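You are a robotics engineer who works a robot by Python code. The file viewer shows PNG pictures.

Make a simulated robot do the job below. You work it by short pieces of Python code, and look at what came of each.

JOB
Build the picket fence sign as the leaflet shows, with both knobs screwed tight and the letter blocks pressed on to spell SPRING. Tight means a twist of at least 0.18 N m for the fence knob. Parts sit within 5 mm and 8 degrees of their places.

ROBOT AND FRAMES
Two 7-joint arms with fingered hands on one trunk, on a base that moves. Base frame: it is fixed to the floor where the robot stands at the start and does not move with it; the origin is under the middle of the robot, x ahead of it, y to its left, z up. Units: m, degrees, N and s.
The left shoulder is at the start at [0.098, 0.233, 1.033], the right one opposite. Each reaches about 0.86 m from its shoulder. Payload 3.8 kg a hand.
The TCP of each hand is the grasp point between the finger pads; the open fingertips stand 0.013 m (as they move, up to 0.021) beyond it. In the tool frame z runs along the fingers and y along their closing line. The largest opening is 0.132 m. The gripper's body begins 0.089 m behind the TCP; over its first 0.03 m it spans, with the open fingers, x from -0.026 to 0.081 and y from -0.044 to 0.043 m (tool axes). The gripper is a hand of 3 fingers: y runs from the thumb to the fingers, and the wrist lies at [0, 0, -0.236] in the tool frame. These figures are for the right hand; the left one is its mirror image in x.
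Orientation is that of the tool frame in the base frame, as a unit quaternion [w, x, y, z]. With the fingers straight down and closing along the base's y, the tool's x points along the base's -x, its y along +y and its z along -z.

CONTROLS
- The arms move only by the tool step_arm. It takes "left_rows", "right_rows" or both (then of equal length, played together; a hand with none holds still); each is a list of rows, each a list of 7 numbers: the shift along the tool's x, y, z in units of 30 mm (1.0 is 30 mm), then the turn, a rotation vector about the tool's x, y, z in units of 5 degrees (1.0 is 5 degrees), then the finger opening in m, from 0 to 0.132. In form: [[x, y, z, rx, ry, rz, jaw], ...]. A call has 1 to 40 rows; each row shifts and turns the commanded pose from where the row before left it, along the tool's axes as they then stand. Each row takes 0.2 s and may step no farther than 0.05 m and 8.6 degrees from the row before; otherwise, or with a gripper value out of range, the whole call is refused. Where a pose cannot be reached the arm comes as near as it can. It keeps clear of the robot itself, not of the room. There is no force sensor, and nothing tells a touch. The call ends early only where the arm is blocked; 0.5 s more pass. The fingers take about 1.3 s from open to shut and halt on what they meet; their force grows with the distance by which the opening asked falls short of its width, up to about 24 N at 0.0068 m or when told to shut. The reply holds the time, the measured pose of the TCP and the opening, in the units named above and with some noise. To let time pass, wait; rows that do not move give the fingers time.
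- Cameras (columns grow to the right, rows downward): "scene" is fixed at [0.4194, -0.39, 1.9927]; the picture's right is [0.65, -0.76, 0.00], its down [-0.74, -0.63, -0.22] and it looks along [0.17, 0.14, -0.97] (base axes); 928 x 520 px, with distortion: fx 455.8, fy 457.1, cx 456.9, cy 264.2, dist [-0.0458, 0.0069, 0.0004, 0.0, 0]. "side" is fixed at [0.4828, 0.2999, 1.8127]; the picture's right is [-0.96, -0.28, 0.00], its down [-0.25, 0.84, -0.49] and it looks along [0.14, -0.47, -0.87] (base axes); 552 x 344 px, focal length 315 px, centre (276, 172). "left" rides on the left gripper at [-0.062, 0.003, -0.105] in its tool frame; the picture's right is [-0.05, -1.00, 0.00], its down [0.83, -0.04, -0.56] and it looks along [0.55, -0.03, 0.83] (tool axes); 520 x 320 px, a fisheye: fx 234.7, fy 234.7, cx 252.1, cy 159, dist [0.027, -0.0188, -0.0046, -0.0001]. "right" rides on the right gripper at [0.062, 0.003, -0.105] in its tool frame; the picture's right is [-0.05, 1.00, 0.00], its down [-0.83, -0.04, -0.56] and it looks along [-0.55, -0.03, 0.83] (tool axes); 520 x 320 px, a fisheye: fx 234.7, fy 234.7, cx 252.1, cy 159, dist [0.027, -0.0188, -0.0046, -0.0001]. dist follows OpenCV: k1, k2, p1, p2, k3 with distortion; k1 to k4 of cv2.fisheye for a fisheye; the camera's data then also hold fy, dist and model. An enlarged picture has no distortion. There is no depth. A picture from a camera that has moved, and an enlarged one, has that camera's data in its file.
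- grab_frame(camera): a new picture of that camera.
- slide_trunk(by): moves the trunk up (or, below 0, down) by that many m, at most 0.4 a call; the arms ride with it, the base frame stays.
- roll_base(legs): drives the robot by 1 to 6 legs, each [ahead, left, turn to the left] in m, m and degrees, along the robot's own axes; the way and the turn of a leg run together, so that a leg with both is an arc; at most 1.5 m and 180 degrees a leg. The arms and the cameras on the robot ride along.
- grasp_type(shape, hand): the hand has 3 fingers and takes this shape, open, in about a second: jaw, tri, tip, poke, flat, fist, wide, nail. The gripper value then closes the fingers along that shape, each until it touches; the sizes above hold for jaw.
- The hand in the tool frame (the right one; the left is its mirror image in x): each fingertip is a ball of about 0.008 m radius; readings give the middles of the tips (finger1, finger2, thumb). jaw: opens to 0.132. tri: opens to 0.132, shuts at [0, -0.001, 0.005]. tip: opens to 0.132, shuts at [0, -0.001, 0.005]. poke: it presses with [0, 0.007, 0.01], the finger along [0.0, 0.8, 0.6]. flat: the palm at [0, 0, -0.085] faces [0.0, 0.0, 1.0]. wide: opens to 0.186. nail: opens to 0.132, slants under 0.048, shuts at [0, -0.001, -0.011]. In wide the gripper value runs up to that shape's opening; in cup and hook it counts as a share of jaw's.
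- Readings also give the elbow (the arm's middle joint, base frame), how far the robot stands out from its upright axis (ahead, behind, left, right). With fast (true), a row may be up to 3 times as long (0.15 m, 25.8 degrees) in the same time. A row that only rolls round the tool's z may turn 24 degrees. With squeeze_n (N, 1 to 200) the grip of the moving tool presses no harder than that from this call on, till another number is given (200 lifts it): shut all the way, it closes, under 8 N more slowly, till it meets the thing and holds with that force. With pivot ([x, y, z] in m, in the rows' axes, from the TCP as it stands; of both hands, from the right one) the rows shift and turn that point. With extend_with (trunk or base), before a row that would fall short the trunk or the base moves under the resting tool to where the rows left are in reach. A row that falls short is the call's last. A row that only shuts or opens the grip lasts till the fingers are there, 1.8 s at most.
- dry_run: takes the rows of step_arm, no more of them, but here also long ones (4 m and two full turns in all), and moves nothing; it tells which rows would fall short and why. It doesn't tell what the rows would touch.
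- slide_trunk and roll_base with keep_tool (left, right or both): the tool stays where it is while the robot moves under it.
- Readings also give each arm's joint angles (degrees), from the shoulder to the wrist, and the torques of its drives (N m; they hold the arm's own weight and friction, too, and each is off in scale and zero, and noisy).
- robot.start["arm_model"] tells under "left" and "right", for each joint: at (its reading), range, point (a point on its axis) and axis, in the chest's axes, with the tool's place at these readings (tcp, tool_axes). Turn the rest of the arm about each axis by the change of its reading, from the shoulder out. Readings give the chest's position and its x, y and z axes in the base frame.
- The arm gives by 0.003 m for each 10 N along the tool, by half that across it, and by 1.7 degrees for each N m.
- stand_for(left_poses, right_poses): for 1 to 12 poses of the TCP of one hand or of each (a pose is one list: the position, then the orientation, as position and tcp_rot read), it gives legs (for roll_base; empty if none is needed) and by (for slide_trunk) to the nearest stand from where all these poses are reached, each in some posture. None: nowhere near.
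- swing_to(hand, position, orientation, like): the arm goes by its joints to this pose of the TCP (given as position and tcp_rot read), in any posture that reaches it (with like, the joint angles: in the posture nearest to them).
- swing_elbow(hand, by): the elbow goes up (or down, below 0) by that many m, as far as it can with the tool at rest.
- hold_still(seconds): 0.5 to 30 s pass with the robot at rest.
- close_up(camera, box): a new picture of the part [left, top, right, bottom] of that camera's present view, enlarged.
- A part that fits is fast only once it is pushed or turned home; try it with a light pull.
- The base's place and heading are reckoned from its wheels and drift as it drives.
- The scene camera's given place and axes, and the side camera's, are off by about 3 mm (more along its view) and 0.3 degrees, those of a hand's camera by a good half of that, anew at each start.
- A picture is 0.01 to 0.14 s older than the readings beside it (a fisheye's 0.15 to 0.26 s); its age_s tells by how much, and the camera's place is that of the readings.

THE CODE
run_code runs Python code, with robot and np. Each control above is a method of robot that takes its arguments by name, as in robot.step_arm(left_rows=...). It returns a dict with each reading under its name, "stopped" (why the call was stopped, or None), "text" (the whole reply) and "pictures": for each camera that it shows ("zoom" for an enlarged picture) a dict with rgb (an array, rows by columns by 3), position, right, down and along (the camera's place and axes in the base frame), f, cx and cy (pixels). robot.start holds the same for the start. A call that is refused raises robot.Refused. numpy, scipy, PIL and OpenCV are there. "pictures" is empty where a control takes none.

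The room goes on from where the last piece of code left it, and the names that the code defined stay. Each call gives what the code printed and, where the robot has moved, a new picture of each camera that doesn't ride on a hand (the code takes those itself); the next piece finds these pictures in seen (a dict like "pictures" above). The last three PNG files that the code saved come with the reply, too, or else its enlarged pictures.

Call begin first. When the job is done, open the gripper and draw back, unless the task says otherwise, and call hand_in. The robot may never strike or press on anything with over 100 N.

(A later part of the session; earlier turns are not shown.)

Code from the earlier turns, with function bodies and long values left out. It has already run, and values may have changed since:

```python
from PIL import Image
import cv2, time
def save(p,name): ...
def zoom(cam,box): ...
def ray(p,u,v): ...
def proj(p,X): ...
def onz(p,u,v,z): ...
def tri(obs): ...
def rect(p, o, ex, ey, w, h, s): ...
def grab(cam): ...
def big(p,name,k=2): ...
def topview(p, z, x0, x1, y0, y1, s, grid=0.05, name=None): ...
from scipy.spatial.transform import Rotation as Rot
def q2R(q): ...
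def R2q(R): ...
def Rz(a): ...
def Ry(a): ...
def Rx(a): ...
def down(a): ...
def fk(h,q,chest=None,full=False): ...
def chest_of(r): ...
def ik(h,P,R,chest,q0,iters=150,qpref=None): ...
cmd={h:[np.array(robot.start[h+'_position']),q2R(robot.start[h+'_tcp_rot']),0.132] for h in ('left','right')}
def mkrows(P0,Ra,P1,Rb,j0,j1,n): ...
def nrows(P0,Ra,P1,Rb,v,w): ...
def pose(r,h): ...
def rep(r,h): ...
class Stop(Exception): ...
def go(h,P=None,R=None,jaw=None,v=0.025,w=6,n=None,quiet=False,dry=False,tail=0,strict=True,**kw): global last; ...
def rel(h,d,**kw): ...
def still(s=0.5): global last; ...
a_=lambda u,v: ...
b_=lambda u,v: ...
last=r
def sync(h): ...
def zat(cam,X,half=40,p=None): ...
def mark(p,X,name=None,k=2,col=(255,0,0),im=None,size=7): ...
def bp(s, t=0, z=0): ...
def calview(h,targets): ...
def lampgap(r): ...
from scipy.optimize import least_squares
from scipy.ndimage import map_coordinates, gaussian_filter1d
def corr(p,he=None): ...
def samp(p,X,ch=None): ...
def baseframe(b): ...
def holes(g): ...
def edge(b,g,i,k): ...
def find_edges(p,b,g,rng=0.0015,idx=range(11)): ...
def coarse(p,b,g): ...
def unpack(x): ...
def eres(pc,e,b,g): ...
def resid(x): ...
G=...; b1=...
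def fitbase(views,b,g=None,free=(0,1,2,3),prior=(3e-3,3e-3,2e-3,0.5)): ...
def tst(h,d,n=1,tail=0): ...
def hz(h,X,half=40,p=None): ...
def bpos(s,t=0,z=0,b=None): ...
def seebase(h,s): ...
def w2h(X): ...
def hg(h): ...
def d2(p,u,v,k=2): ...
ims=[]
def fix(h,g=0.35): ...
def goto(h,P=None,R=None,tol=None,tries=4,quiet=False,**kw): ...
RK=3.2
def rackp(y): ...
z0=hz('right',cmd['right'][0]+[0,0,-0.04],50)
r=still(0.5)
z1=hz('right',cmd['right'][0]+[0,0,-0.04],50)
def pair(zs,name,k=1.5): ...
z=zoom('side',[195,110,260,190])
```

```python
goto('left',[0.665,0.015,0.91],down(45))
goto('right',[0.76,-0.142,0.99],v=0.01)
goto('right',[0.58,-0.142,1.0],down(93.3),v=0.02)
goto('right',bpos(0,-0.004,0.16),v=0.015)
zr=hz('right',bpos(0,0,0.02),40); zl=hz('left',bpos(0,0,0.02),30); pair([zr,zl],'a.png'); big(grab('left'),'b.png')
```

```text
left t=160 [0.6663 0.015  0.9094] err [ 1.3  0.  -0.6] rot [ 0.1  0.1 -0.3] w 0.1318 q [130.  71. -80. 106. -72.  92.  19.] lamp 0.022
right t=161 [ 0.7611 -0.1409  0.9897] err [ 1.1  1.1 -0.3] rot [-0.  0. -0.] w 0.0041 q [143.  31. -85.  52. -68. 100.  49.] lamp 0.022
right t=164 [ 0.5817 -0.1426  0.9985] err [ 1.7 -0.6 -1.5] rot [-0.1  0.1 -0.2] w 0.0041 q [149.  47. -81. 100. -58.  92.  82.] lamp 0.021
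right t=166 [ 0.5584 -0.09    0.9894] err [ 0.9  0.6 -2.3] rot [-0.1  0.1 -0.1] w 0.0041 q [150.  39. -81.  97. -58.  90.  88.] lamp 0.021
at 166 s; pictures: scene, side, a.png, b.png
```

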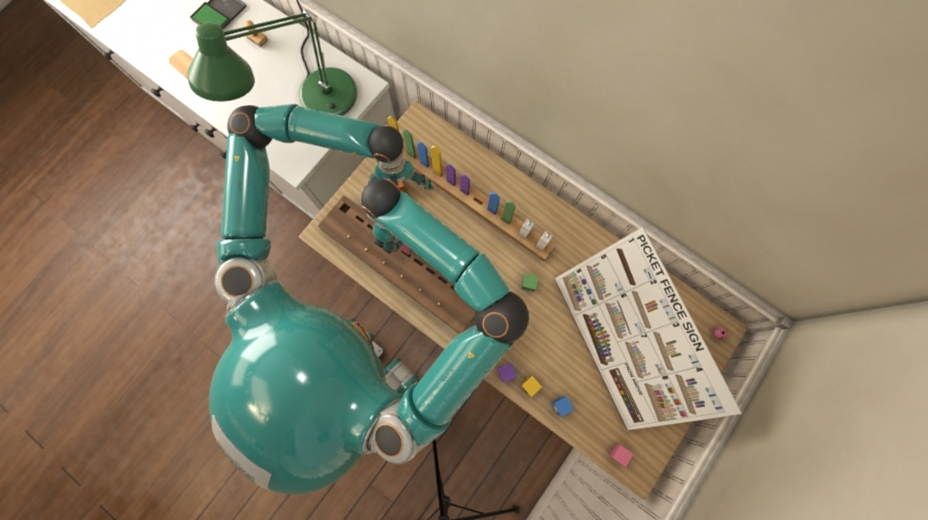

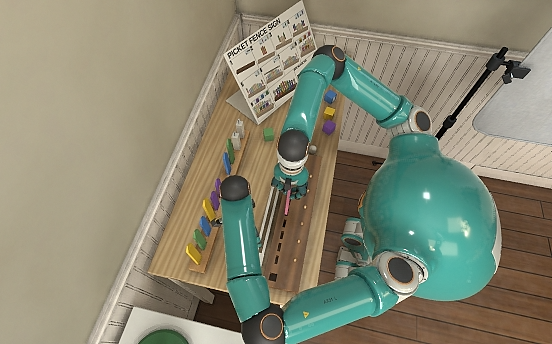

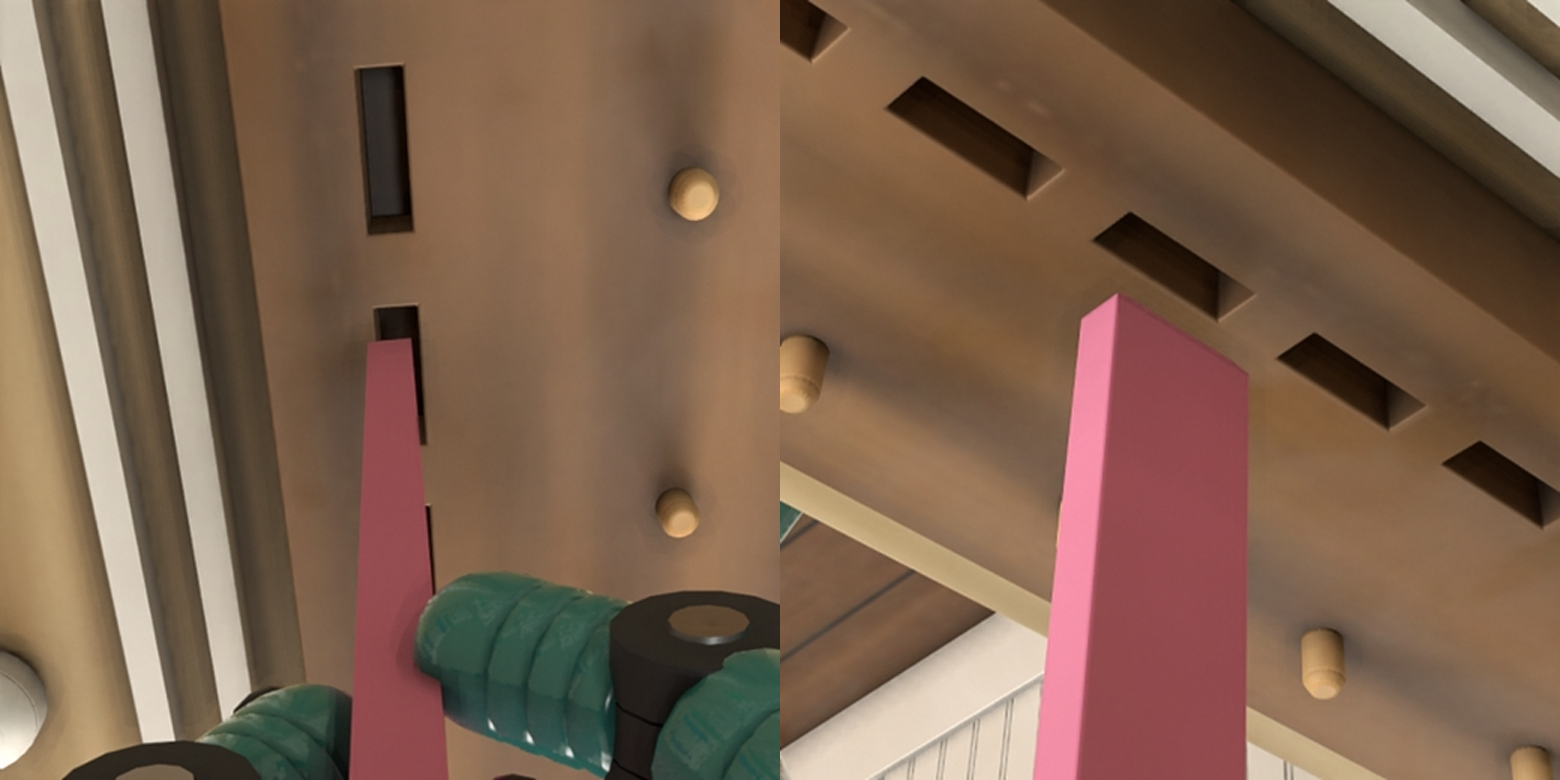

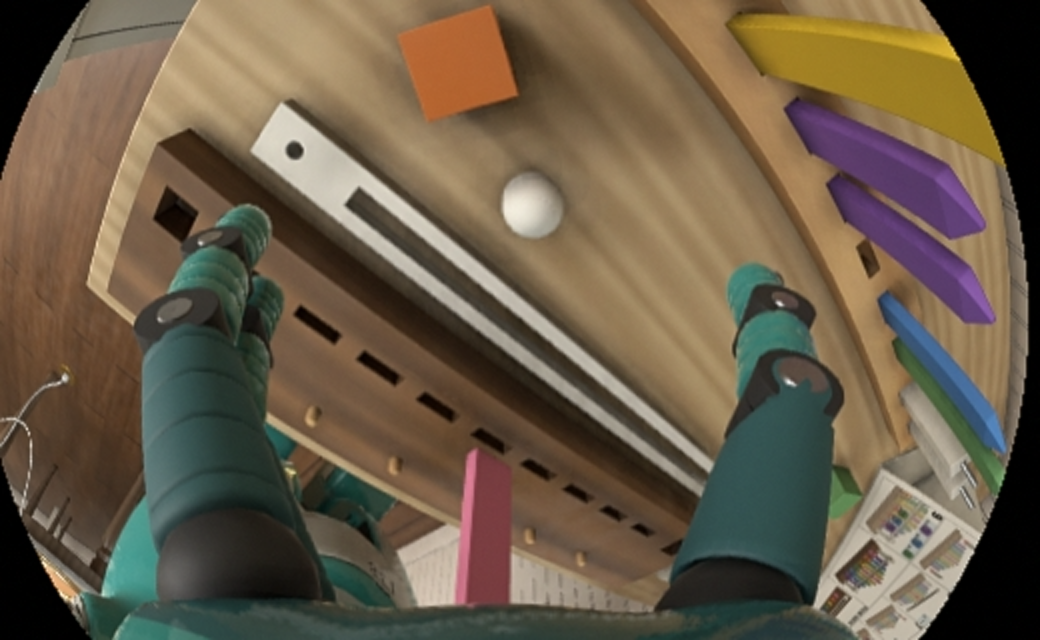

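```python
FILLED={}   # hole index -> height of what stands in it
def Rb(b):
    o,es,et=baseframe(b); return np.array([es,et,[0,0,1]]).T
def tolocal(p,b):
    R=Rb(b); return dict(p,position=R.T@(p['position']-b[:3]),right=R.T@p['right'],down=R.T@p['down'],along=R.T@p['along'])
def chroma(I): 
    I=np.asarray(I,np.float32)+3; return I[...,:2]/I.sum(-1,keepdims=True)
def isbrown(c):
    return c[0]>40 and 1.12<c[0]/c[1]<1.75 and 1.05<c[1]/max(c[2],1)<1.75
def find_edges2(p,b,rng,idx):
    out=[]; ds=np.arange(-rng-0.0008,rng+0.0008,0.00005); H,W=p['rgb'].shape[:2]
    for i in idx:
        for k in range(4):
            c,n,t,l=edge(b,G,i,k)
            uv=proj(p,[c,c+n*0.001,c+t*0.001])
            if not(0<uv[0,0]<W and 0<uv[0,1]<H): continue
            tt=uv[2]-uv[0]; tt/=np.linalg.norm(tt); d=uv[1]-uv[0]; res=abs(tt[0]*d[1]-tt[1]*d[0])
            if res<1.3: continue
            for a in ((-.45,.45) if l>0.008 else (0,)):
                cc=c+a*l*t
                X=cc+np.linspace(-.35,.35,7)[:,None,None]*l*t+ds[None,:,None]*n
                I=samp(p,X)
                if np.isnan(I).any(): continue
                I=I.mean(0)
                gr=gaussian_filter1d(I[:,0],0.6/res/0.05,order=1); j=16+np.argmax(gr[16:-16])
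                if gr[j]*20/res<5 or j in (16,len(gr)-17): continue
                oc=I[j+10:j+16].mean(0); ic=I[j-16:j-10].mean(0)
                if not isbrown(oc) or ic[0]>0.85*oc[0] or np.linalg.norm(chroma(ic)-chroma(oc))>0.1: continue
                out.append((i,k,proj(p,cc+ds[j]*n)[0],res))
    return out
def register(p,b=None,idx=None):
    b=(b1 if b is None else b).copy(); b_=b.copy(); idx=[i for i in range(11) if i not in FILLED] if idx is None else idx
    for rng in (0.003,0.0012,0.0006):
        e=find_edges2(p,b,rng,idx)
        if len(e)<2: break
        b,m=fitbase([(p,e)],b_,prior=(2e-3,2e-3,1e-3,0.15))
    q=tolocal(p,b); q['b']=b; q['ne']=len(e); q['e']=e
    return q
def boxT(x): return np.array(x[:3]),Rot.from_rotvec(np.radians(x[3:6])).as_matrix()
def box_edges(x,dim,cam,zr):
    # silhouette edges of a box standing on x (foot centre); yields points and directions in the box frame
    o,R=boxT(x); w,t=dim[0]/2,dim[1]/2; c=R.T@(cam-o); E=[]
    vs={('s',1):c[0]>w,('s',-1):c[0]<-w,('t',1):c[1]>t,('t',-1):c[1]<-t}
    for a in (1,-1):
        for b in (1,-1):
            if vs['s',a]!=vs['t',b]:
                for z in zr: E.append((np.array([a,b,0.]),z,np.array([0,0,1.]),0.0015))
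    for a in (1,-1):
        if vs['s',a]:
            for f in (-.4,.4): E.append((np.array([a,f,0.]),0,np.array([0,1.,0]),t*.3))
        if vs['t',a]:
            for f in (-.7,-.25,.25,.7): E.append((np.array([f,a,0.]),0,np.array([1.,0,0]),w*.15))
    return E
def bpt(x,dim,k,z):
    o,R=boxT(x); return o+R@np.array([k[0]*dim[0]/2,k[1]*dim[1]/2,z])
def find_box(p,x,dim,ref,thr,rng,zr,foot=True):
    o,R=boxT(x); out=[]; H,W=p['rgb'].shape[:2]
    for k,z,d,l in box_edges(x,dim,p['position'],zr):
        if z==0 and not foot: continue
        c=bpt(x,dim,k,z); uv=proj(p,[c,c+R@d*l,o+R@[0,0,z+ (0.01 if z==0 else 0)]])
        tt=uv[1]-uv[0]; L=np.linalg.norm(tt)
        if L<0.7: continue
        n=np.array([tt[1],-tt[0]])/L
        if z==0:
            if n@(proj(p,c+R@[0,0,0.003])[0]-uv[0])>0: n=-n
        elif n@(uv[2]-uv[0])>0: n=-n
        pxmm=p['f']/((c-p['position'])@p['along'])/1000; rp=rng*1000*pxmm
        ds=np.arange(-rp-5,rp+5,0.25)
        U=uv[0]+np.linspace(-1,1,5)[:,None,None]*tt+ds[None,:,None]*n
        ok=((U[...,0]>1)&(U[...,0]<W-2)&(U[...,1]>1)&(U[...,1]<H-2)).all(0)
        I=np.stack([map_coordinates(p['rgb'][...,cc].astype(np.float32),[U[...,1],U[...,0]],order=1,mode='nearest') for cc in range(3)],-1).mean(0)
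        ins=np.linalg.norm(chroma(I)-ref,axis=1)<thr
        js=[j for j in range(16,len(ds)-16) if ins[j] and not ins[j+1] and ins[j-14:j].all() and not ins[j+1:j+14].any() and ok[j-14:j+14].all()]
        if not js: continue
        j=min(js,key=lambda j:abs(ds[j]))
        gm=np.linalg.norm(gaussian_filter1d(I,2.0,axis=0,order=1),axis=1); j=j-9+np.argmax(gm[j-9:j+10])
        out.append((k,z,uv[0]+ds[j]*n,n,pxmm))
    return out
def fitbox(views,x0,dim,ref,thr,zr,sig=(.004,.004,.004,3,3,3),foot=True,fitdim=False,rngs=(0.006,0.003,0.0012)):
    x0=np.array(x0,float); sig=np.array(sig); x=x0.copy(); dm=np.array(dim)
    for rng in rngs:
        obs=[(p,find_box(p,x,dm,ref,thr,rng,zr,foot)) for p in views]
        def f(d):
            xx=x0+d[:6]*sig; dd=np.array(dim)+(d[6:]*1e-3 if fitdim else 0); r=[]
            for p,e in obs:
                if e:
                    uv=proj(p,[bpt(xx,dd,k,z) for k,z,_,_,_ in e])
                    r+=[(q-u)@n/s for q,(_,_,u,n,s) in zip(uv,e)]
            return np.r_[r,d*0.08]
        s=least_squares(f,np.r_[(x-x0)/sig,0,0],loss='soft_l1',f_scale=0.1); x=x0+s.x[:6]*sig
        if fitdim: dm=np.array(dim)+s.x[6:]*1e-3
    return x,dm,obs,float(np.median(np.abs(s.fun[:-8]))) if len(s.fun)>8 else 9
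def line3(im,p,A,B_,col,k):
    uv=(proj(p,np.linspace(A,B_,8))+.5)*k-.5
    cv2.polylines(im,[np.round(uv*16).astype(np.int32)],False,col,1,cv2.LINE_AA,4)
def drawfit(obs,x,dim,name,k=1.5,H=0.06):
    ims=[]
    for p,e in obs:
        im=cv2.resize(p['rgb'],None,fx=k,fy=k,interpolation=cv2.INTER_CUBIC)
        cs=[(1,1),(1,-1),(-1,-1),(-1,1)]
        for i in range(4):
            line3(im,p,bpt(x,dim,cs[i],0),bpt(x,dim,cs[i-1],0),(0,255,0),k); line3(im,p,bpt(x,dim,cs[i],0),bpt(x,dim,cs[i],H),(0,255,0),k)
        for _,_,u,_,_ in e: cv2.circle(im,tuple(np.round((u+.5)*k-.5).astype(int).tolist()),3,(255,255,0),1)
        for _,_,u,_ in p.get('e',[]): cv2.circle(im,tuple(np.round((u+.5)*k-.5).astype(int).tolist()),3,(0,255,255),1)
        ims.append(im)
    h=max(i.shape[0] for i in ims)
    Image.fromarray(np.hstack([np.pad(i,((0,h-i.shape[0]),(0,0),(0,0))) for i in ims])).save(name)
vs=[register(zr),register(zl)]
for v in vs: print(((v['b']-b1)*[1e3,1e3,1e3,1]).round(2),v['ne'])
print(chroma(zr['rgb'][300,260]),chroma(zl['rgb'][350,260]),chroma(zl['rgb'][350,205]),chroma(zr['rgb'][300,330]))
ref=chroma(zr['rgb'][300,260])
x,dm,obs,m=fitbox(vs,[0,0.001,0.013,2,0,0],(0.026,0.008),ref,0.045,[0.004,0.012,0.02,0.03,0.04,0.05,0.065,0.08,0.095],fitdim=True)
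print(x,dm,m); drawfit(obs,x,dm,'a.png')
```

```text
[-1.09 -1.61 -0.29 -0.  ] 6
[ 0.01  0.35  0.32 -0.28] 15
[0.487  0.2532] [0.4856 0.2524] [0.4384 0.2588] [0.4246 0.3263]
[ 0.0011  0.0009  0.0163  1.3089 -0.8203  1.3794] [0.0197 0.0081] 0.031510881443798815
at 166 s; pictures: a.png
```

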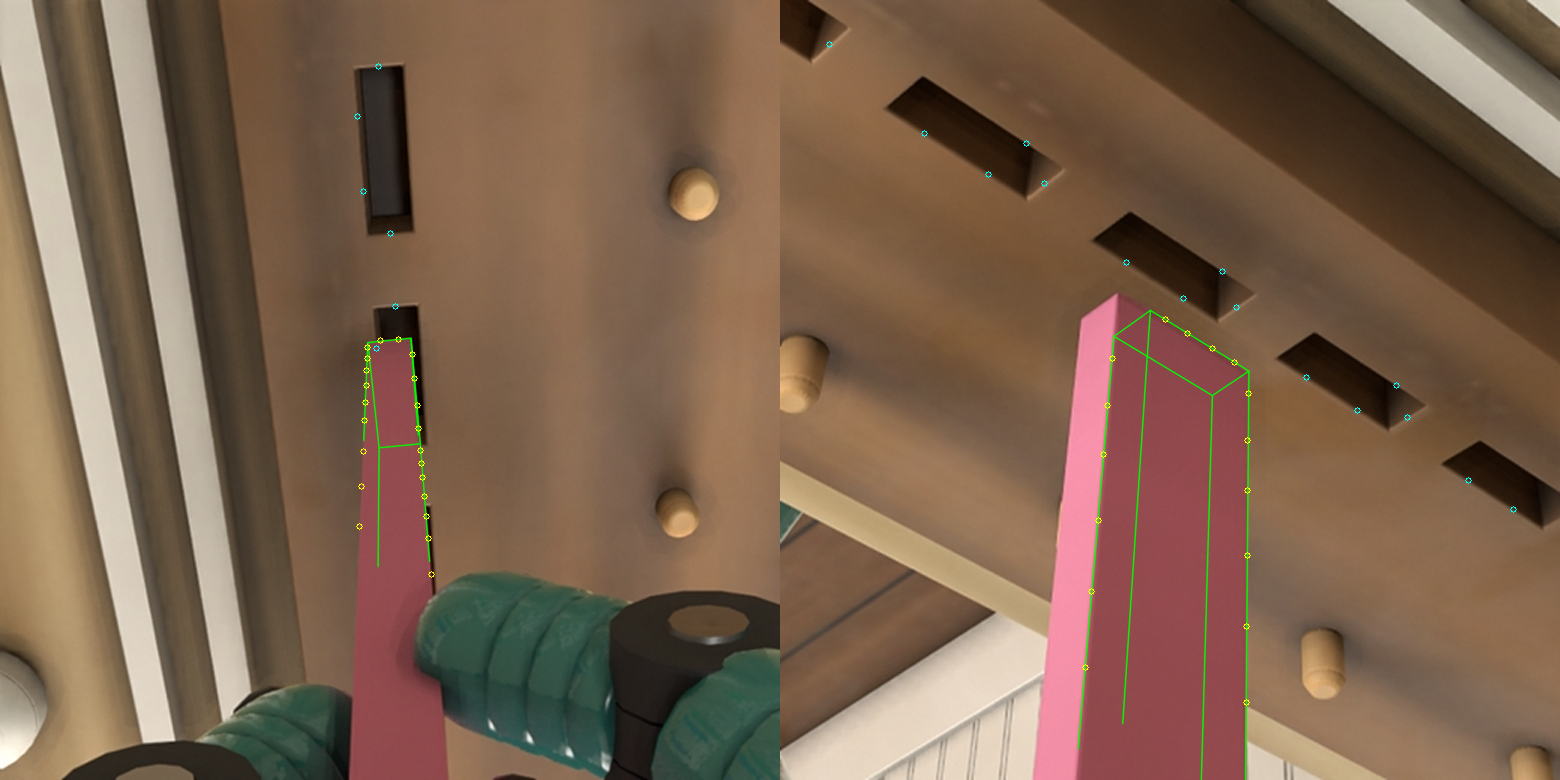

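```python
def hsv(I):
    I=np.asarray(I,np.float32); o=cv2.cvtColor(I.reshape(-1,1,3)/255,cv2.COLOR_RGB2HSV).reshape(I.shape); return o[...,0],o[...,1],o[...,2]
def inside(I,col):
    h,s,v=hsv(I)
    if col=='pink': return ((h>325)|(h<2))&(s>0.25)&(v>0.25)
    if col=='yellow': return (h>35)&(h<60)&(s>0.6)&(v>0.25)
    if col=='green': return (h>75)&(h<145)&(s>0.25)&(v>0.12)
    if col=='blue': return (h>198)&(h<235)&(s>0.35)&(v>0.18)
    if col=='purple': return (h>255)&(h<305)&(s>0.3)&(v>0.15)
    if col=='orange': return (h>8)&(h<32)&(s>0.72)&(v>0.3)
    if col=='white': return (s<0.29)&(v>0.33)
import inspect
def find_box(p,x,dim,ref,thr,rng,zr,foot=True):
    o,R=boxT(x); out=[]; H,W=p['rgb'].shape[:2]; F=[p['rgb'][...,cc].astype(np.float32) for cc in range(3)]
    for k,z,d,l in box_edges(x,dim,p['position'],zr):
        if z==0 and not foot: continue
        c=bpt(x,dim,k,z)
        if c[2]<0.0004: continue
        uv=proj(p,[c,c+R@d*l,o+R@[0,0,z]])
        tt=uv[1]-uv[0]; L=np.linalg.norm(tt)
        if L<0.7: continue
        n=np.array([tt[1],-tt[0]])/L
        if z==0:
            if n@(proj(p,c+R@[0,0,0.003])[0]-uv[0])>0: n=-n
        elif n@(uv[2]-uv[0])>0: n=-n
        pxmm=p['f']/((c-p['position'])@p['along'])/1000; rp=rng*1000*pxmm
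        ds=np.arange(-rp-5,rp+5,0.25)
        U=uv[0]+np.linspace(-1,1,5)[:,None,None]*tt+ds[None,:,None]*n
        ok=((U[...,0]>1)&(U[...,0]<W-2)&(U[...,1]>1)&(U[...,1]<H-2)).all(0)
        I=np.stack([map_coordinates(F[cc],[U[...,1],U[...,0]],order=1,mode='nearest') for cc in range(3)],-1).mean(0)
        ins=inside(I,ref)
        js=[j for j in np.nonzero(ins[:-1]&~ins[1:])[0] if 16<=j<len(ds)-16 and ins[j-14:j].all() and not ins[j+1:j+14].any() and ok[j-14:j+14].all()]
        if not js: continue
        j=min(js,key=lambda j:abs(ds[j]))
        gm=np.linalg.norm(gaussian_filter1d(I,2.0,axis=0,order=1),axis=1); j=j-9+np.argmax(gm[j-9:j+10])
        out.append((k,z,uv[0]+ds[j]*n,n,pxmm))
    return out
ZR_=[0.004,0.008,0.012,0.02,0.03,0.04,0.05,0.065,0.08,0.095]
x,dm,obs,m=fitbox(vs,[0,0.001,0.013,2,0,0],(0.026,0.008),'pink',0,ZR_,fitdim=True)
print(x,dm*1000,m); drawfit(obs,x,dm,'a.png')
```

```text
[-0.002   0.0007  0.0169  1.2913 -0.7679  2.0113] [26.0595  7.8075] 0.052290150881251385
at 166 s; pictures: a.png
```

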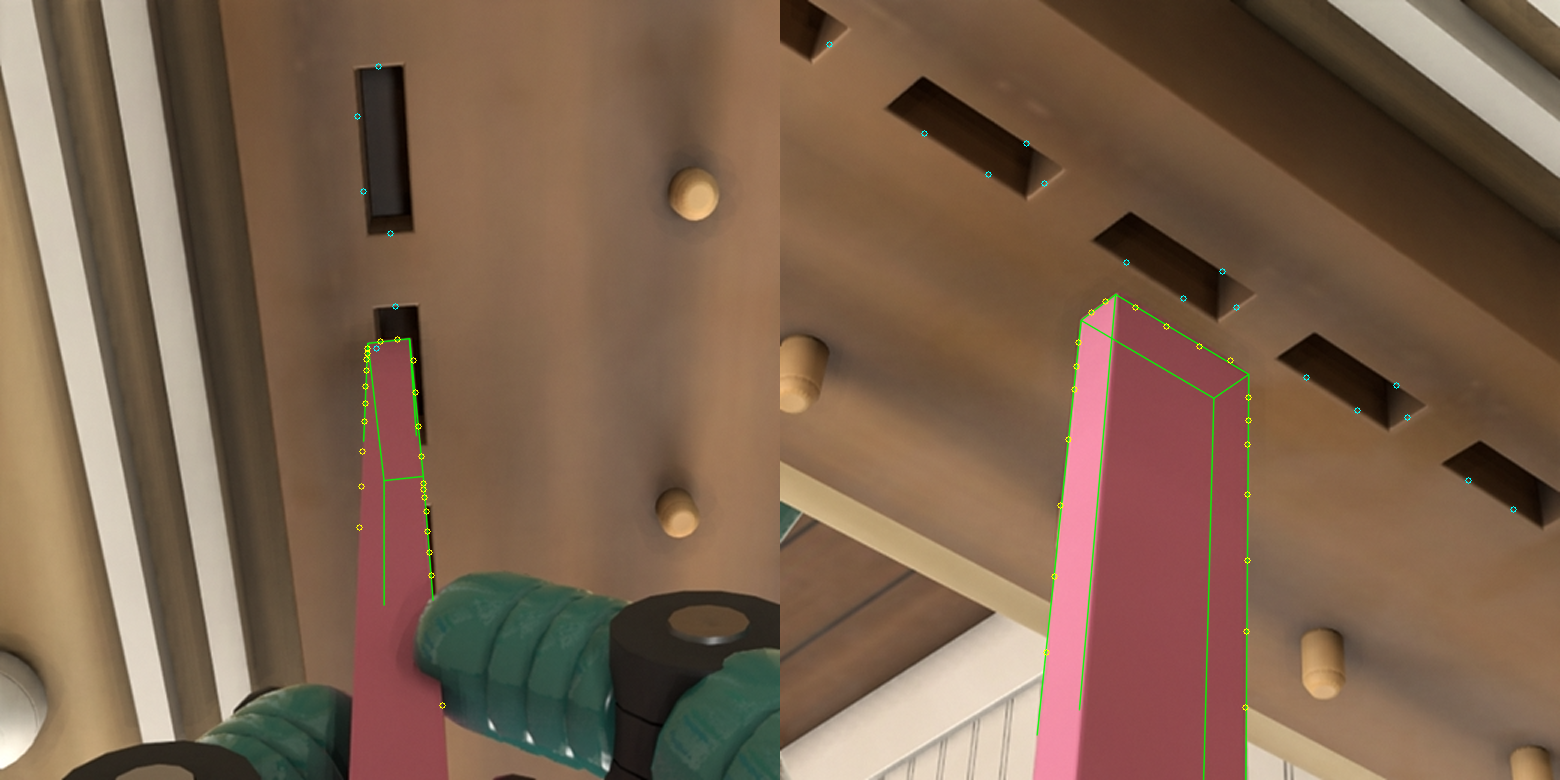

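```python
class Job: pass
J=Job()
def other(h): return 'left' if h=='right' else 'right'
def slot_s(i): return holes(G)[i][0]
def measure(x0=None,foot=True,draw='a.png',rngs=(0.005,0.0025,0.0012),sig=(.004,.004,.004,3,3,3)):
    x0=predict() if x0 is None else x0
    T=bpos(slot_s(J.i),0,0.015)
    vs=[register(hz(J.h,T,J.half[0])),register(hz(other(J.h),T,J.half[1]))]
    x,dm,obs,m=fitbox(vs,x0,J.dim,J.col,0,J.zr,foot=foot,rngs=rngs,sig=sig)
    if draw: drawfit(obs,x,J.dim,draw)
    J.vs=vs; J.x=x
    P,R=pose(last,J.h); Rl=Rb(vs[0]['b']); J.tcp=Rl.T@(P-vs[0]['b'][:3]); J.tR=Rl.T@R
    s='foot s,t,z mm %s rot %s n %s/%s res %.2f'%(((x[:3]-[slot_s(J.i),0,0])*1e3).round(2),x[3:].round(1),[len(e) for _,e in obs],[v['ne'] for v in vs],m)
    if J.inh is not None:
        J.depth=(J.tcp+J.tR@J.inh[0])[2]; s+=' zhand %.1f'%(J.depth*1e3)
    print(s); return x
def learn(g=0.5):
    o,R=boxT(J.x); J.inh=(J.tR.T@(o-J.tcp),J.tR.T@R)
    # foot in the commanded tool frame, with the nominal base
    Rl=Rb(b1); P,Rc,_=cmd[J.h]; off=Rc.T@(b1[:3]+Rl@o-P); Ro=Rc.T@Rl@R
    if J.off is None or g==1: J.off=off; J.Ro=Ro
    else: J.off=J.off+g*(off-J.off); J.Ro=J.Ro@Rot.from_rotvec(g*Rot.from_matrix(J.Ro.T@Ro).as_rotvec()).as_matrix()
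def predict():
    Rl=Rb(b1); P,Rc,_=cmd[J.h]
    x=np.r_[Rl.T@(P+Rc@J.off-b1[:3]),np.degrees(Rot.from_matrix(Rl.T@Rc@J.Ro).as_rotvec())]
    return x
def put(s,t,z,rot=(0,0,0),v=0.004,keepR=False,**kw):
    Rl=Rb(b1); Rc=cmd[J.h][1] if keepR else Rl@Rot.from_rotvec(np.radians(rot)).as_matrix()@J.Ro.T
    P=b1[:3]+Rl@np.array([slot_s(J.i)+s,t,z])-Rc@J.off
    go(J.h,P,Rc,v=v,w=2,quiet=True,**kw); still(0.5)
J.h='right';J.i=5;J.dim=(0.026,0.0079);J.col='pink';J.zr=ZR_;J.half=(40,30);J.inh=None;J.off=None
measure(x); learn(1); print(J.off,J.inh[0])
put(0,0,0.008); measure(); learn(0.7)
put(0,0,0.003); measure(); learn(0.5); print(J.off,J.inh[0])
```

```text
foot s,t,z mm [-2.06  0.74 16.88] rot [ 1.3 -0.8  1.9] n [24, 20]/[6, 15] res 0.04
[-0.002  -0.0045  0.1423] [-0.0002 -0.0028  0.1411]
foot s,t,z mm [-0.7   0.46  9.15] rot [0.2 0.3 0.2] n [24, 21]/[6, 14] res 0.04 zhand 10.0
foot s,t,z mm [ 0.42 -0.96  2.77] rot [-0.2 -0.1  0.2] n [24, 22]/[4, 12] res 0.05 zhand 2.8
[-0.0023 -0.0043  0.1416] [-0.0007 -0.0032  0.142 ]
at 169 s; pictures: scene, side, a.png
```

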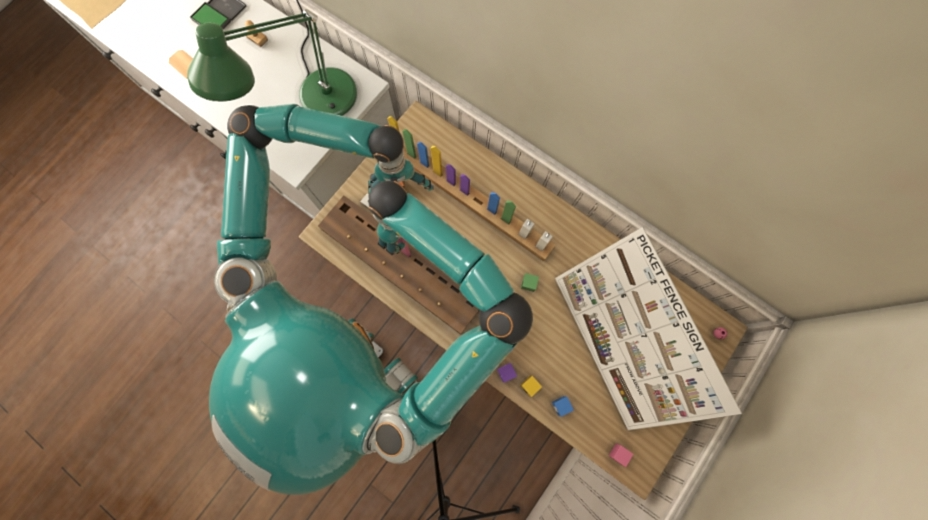

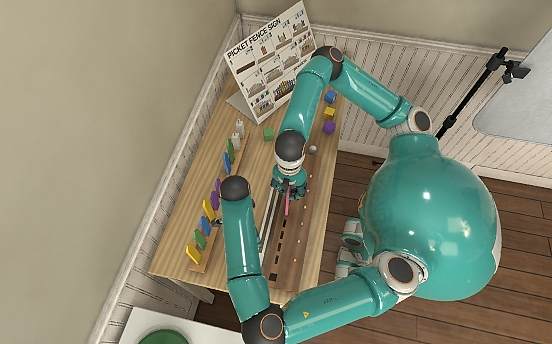

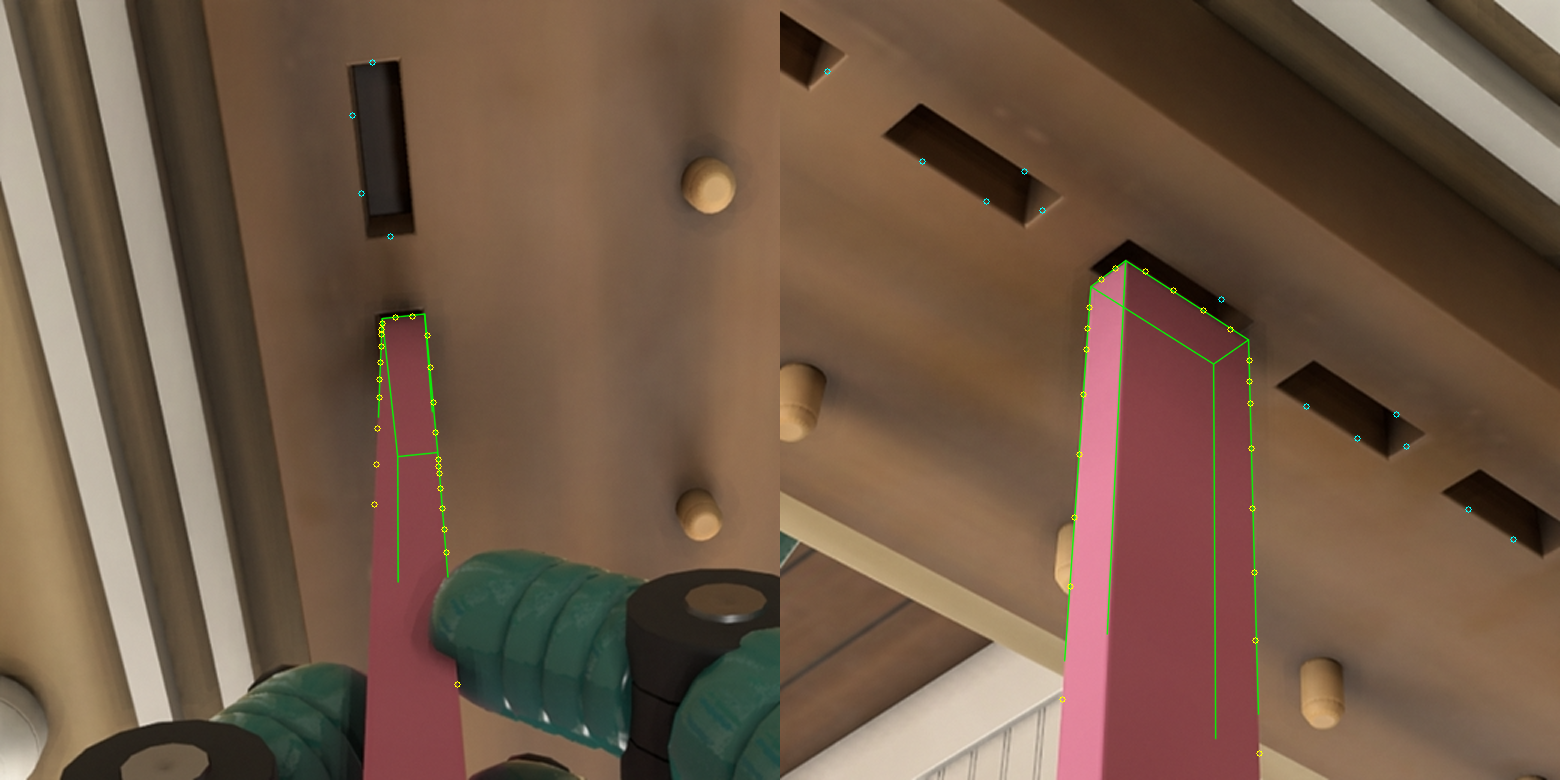

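```python
def find_edges2(p,b,rng,idx):
    out=[]; ds=np.arange(-rng-0.0008,rng+0.0008,0.00005); H,W=p['rgb'].shape[:2]
    for i in idx:
        for k in range(4):
            c,n,t,l=edge(b,G,i,k)
            uv=proj(p,[c,c+n*0.001,c+t*0.001])
            if not(0<uv[0,0]<W and 0<uv[0,1]<H): continue
            tt=uv[2]-uv[0]; tt/=np.linalg.norm(tt); d=uv[1]-uv[0]; res=abs(tt[0]*d[1]-tt[1]*d[0])
            if res<1.3: continue
            for a in ((-.45,.45) if l>0.008 else (0,)):
                cc=c+a*l*t
                X=cc+np.linspace(-.35,.35,7)[:,None,None]*l*t+ds[None,:,None]*n
                I=samp(p,X)
                if np.isnan(I).any(): continue
                I=I.mean(0)
                gr=gaussian_filter1d(I[:,0],0.6/res/0.05,order=1); j=16+np.argmax(gr[16:-16])
                if gr[j]*20/res<5 or j in (16,len(gr)-17): continue
                oc=I[j+10:j+16].mean(0); ic=I[j-16:j-10].mean(0); ho,so,vo=hsv(oc); hi,si,vi=hsv(ic)
                if not(8<ho<34 and 0.2<so<0.7 and vo>0.15) or ic[0]>0.85*oc[0]: continue
                if not(ic.max()<50 or 5<hi<40): continue
                out.append((i,k,proj(p,cc+ds[j]*n)[0],res))
    return out
tq=lambda h: np.array(last[h+'_joint torques'])
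t0=tq('right'); put(0,0,-0.003,keepR=True); measure(foot=False); print(pose(last,'right')[0]-cmd['right'][0],tq('right')-t0,last['right_fingertips'])
pair(J.vs,'b.png')
```

```text
foot s,t,z mm [-0.24  0.01 -3.  ] rot [-0.3 -0.2 -0.2] n [18, 16]/[10, 18] res 0.02 zhand -0.5
[-0.      0.0011  0.0014] [0.13 0.46 0.12 0.11 0.03 0.02 0.02] [[0.0117, 0.0089, 0.0052], [-0.0125, 0.0102, 0.0047], [0.0, -0.0103, 0.0038]]
at 170 s; pictures: scene, side, a.png, b.png
```

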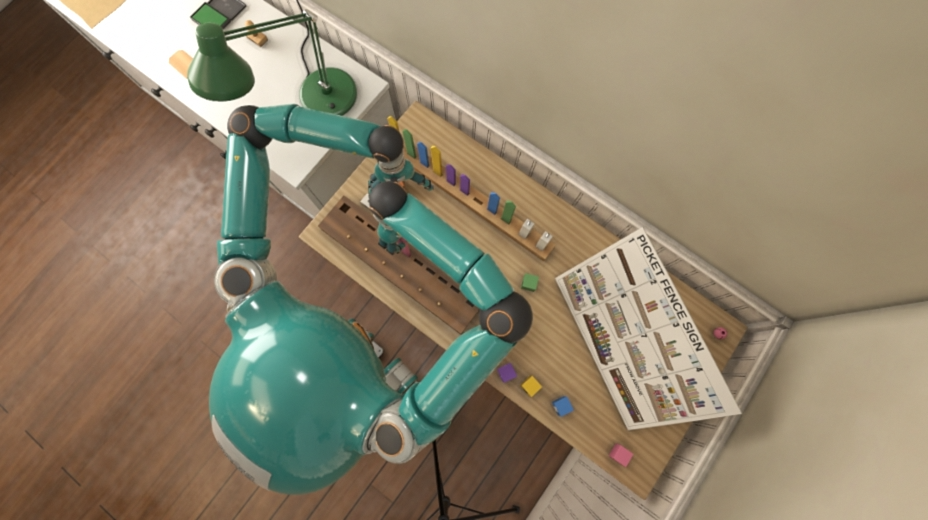

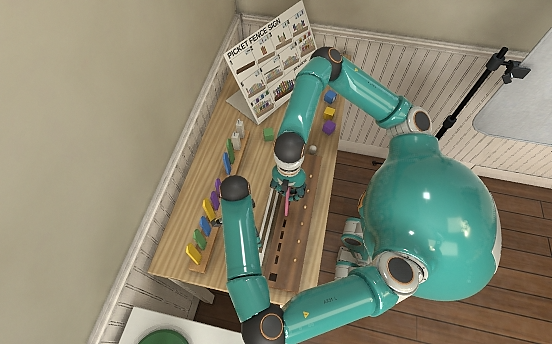

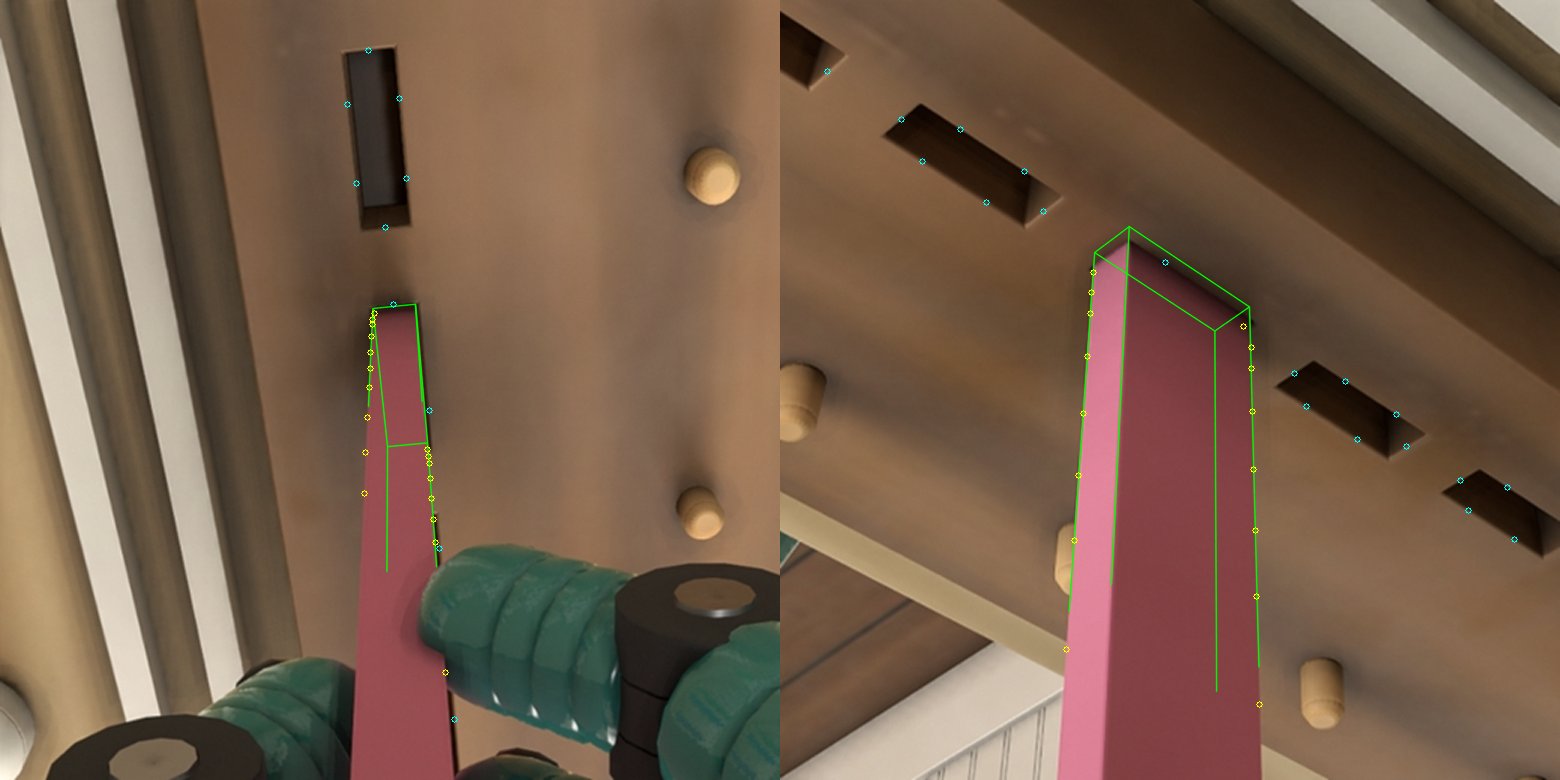

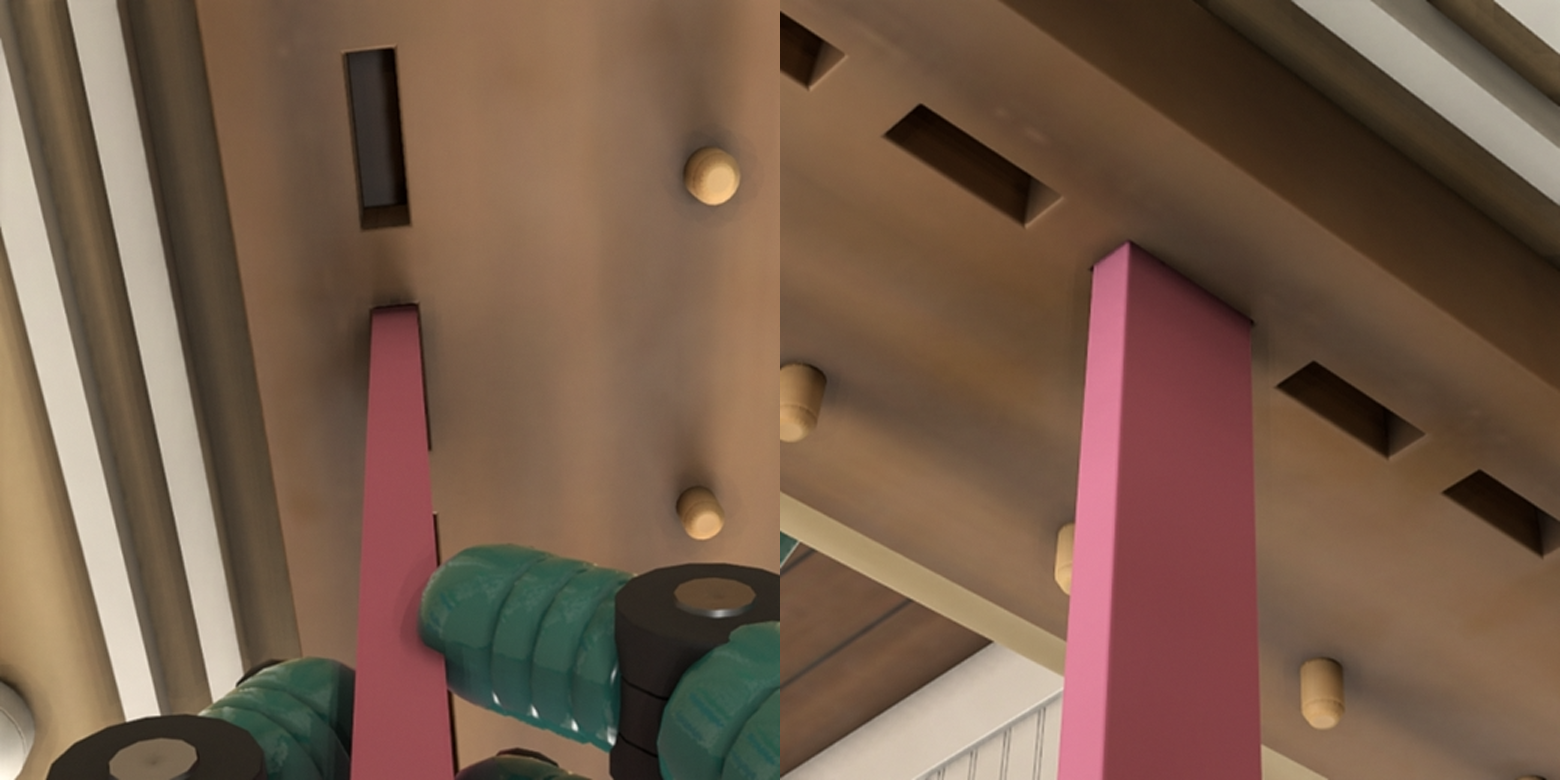

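```python
for z in (-0.006,-0.010,-0.014,-0.018):
    put(0,0,z,keepR=True); measure(foot=False); e=pose(last,'right')[0]-cmd['right'][0]; print('   ',z,(e*1e3).round(1),tq('right')-t0)
    if J.depth-z>0.004: break
```

```text
foot s,t,z mm [-0.17  0.01 -6.  ] rot [-0.3 -0.2 -0.1] n [16, 15]/[7, 18] res 0.02 zhand -6.8
    -0.006 [ 0.8  0.2 -0.7] [ 0.22 -0.17  0.1   0.08  0.    0.01  0.02]
foot s,t,z mm [-0.17 -0.03 -9.99] rot [-0.2 -0.2 -0.1] n [14, 13]/[7, 19] res 0.03 zhand -8.8
    -0.01 [0.6 1.1 0.6] [ 0.25  0.19 -0.02 -0.01  0.02  0.03  0.01]
foot s,t,z mm [ -0.1   -0.08 -13.99] rot [ 0.  -0.1  0.2] n [12, 12]/[7, 19] res 0.03 zhand -14.6
    -0.014 [ 0.3 -0.2 -0.7] [ 0.21 -0.32  0.16 -0.06  0.02  0.05  0.02]
foot s,t,z mm [  0.13  -0.38 -17.98] rot [-0.  -0.2  0.4] n [12, 12]/[6, 19] res 0.05 zhand -18.1
    -0.018 [-1.9 -0.7  0.3] [ 0.2   0.35  0.15 -0.1   0.    0.07 -0.02]
at 174 s; pictures: scene, side, a.png
```

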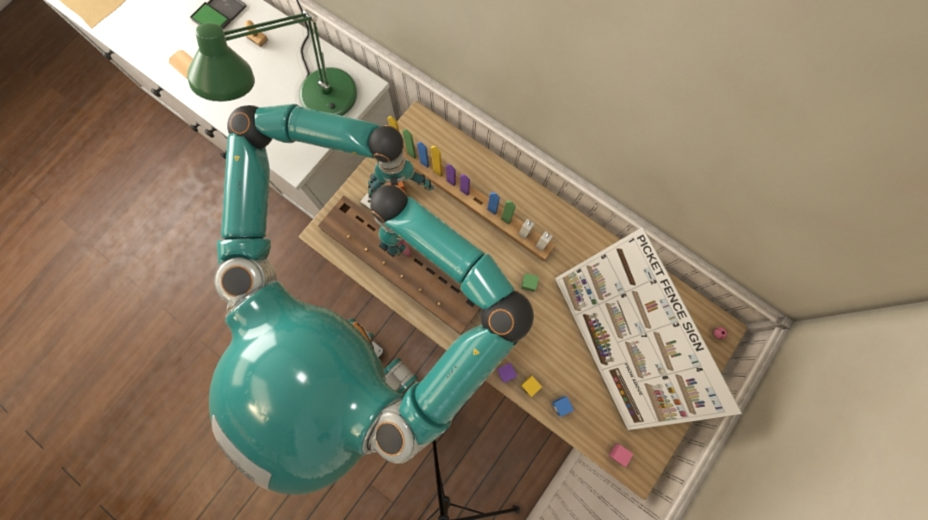

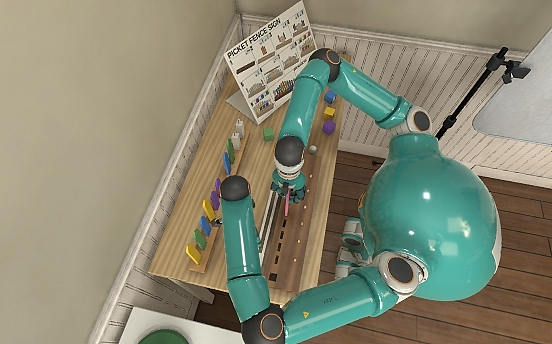

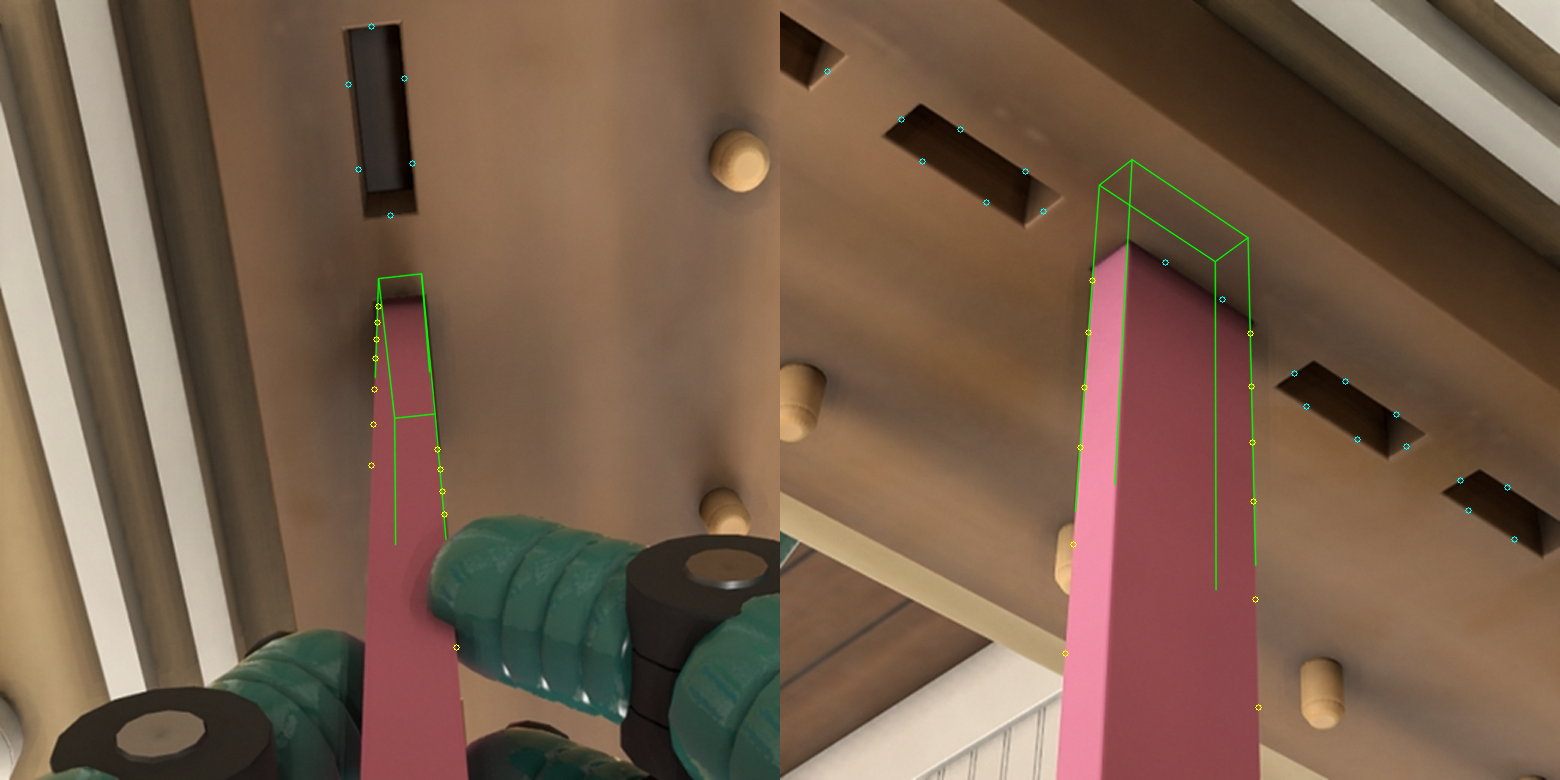

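```python
def force(h,tau0,r=None):
    r=r or last; p,R,pts,axs=fk(h,r[h+'_joint angles'],chest_of(r),True)
    Jv=np.cross(axs,p-pts); d=np.array(r[h+'_joint torques'])-tau0; w=1/np.array([.25,.25,.12,.1,.04,.04,.03])
    return np.linalg.lstsq(Jv*w[:,None],d*w,rcond=None)[0]   # force the hand exerts
t0=tq('right')
for z in (-0.020,-0.022,-0.024,-0.026,-0.028):
    put(0,0,z,keepR=True); measure(foot=False); e=pose(last,'right')[0]-cmd['right'][0]; F=force('right',t0); print('   ',z,(e*1e3).round(1),tq('right')-t0,F.round(1))
    if J.depth-z>0.003 or F[2]<-5: break
```

```text
foot s,t,z mm [ -0.09  -0.1  -19.98] rot [ 0.1 -0.   0.3] n [10, 11]/[6, 19] res 0.04 zhand -19.3
    -0.02 [-0.9 -0.7  1.2] [-0.08 -0.45 -0.05  0.17  0.06 -0.04  0.  ] [-0.3  0.2 -0.5]
foot s,t,z mm [  0.25  -0.3  -21.99] rot [ 0.3 -0.   0.5] n [11, 11]/[6, 19] res 0.06 zhand -20.9
    -0.022 [-1.1 -0.8  1.2] [-0.97 -0.8  -1.55  0.59  0.06  0.04  0.02] [-0.2 -0.2 -4.4]
foot s,t,z mm [  0.17  -0.17 -24.  ] rot [-0.1 -0.  -0.2] n [11, 11]/[6, 19] res 0.04 zhand -21.0
    -0.024 [-0.8 -1.2  2.6] [-1.64 -0.78 -2.86  0.83  0.03  0.06  0.03] [ 0.1 -0.3 -7.7]
at 177 s; pictures: scene, side, a.png
```

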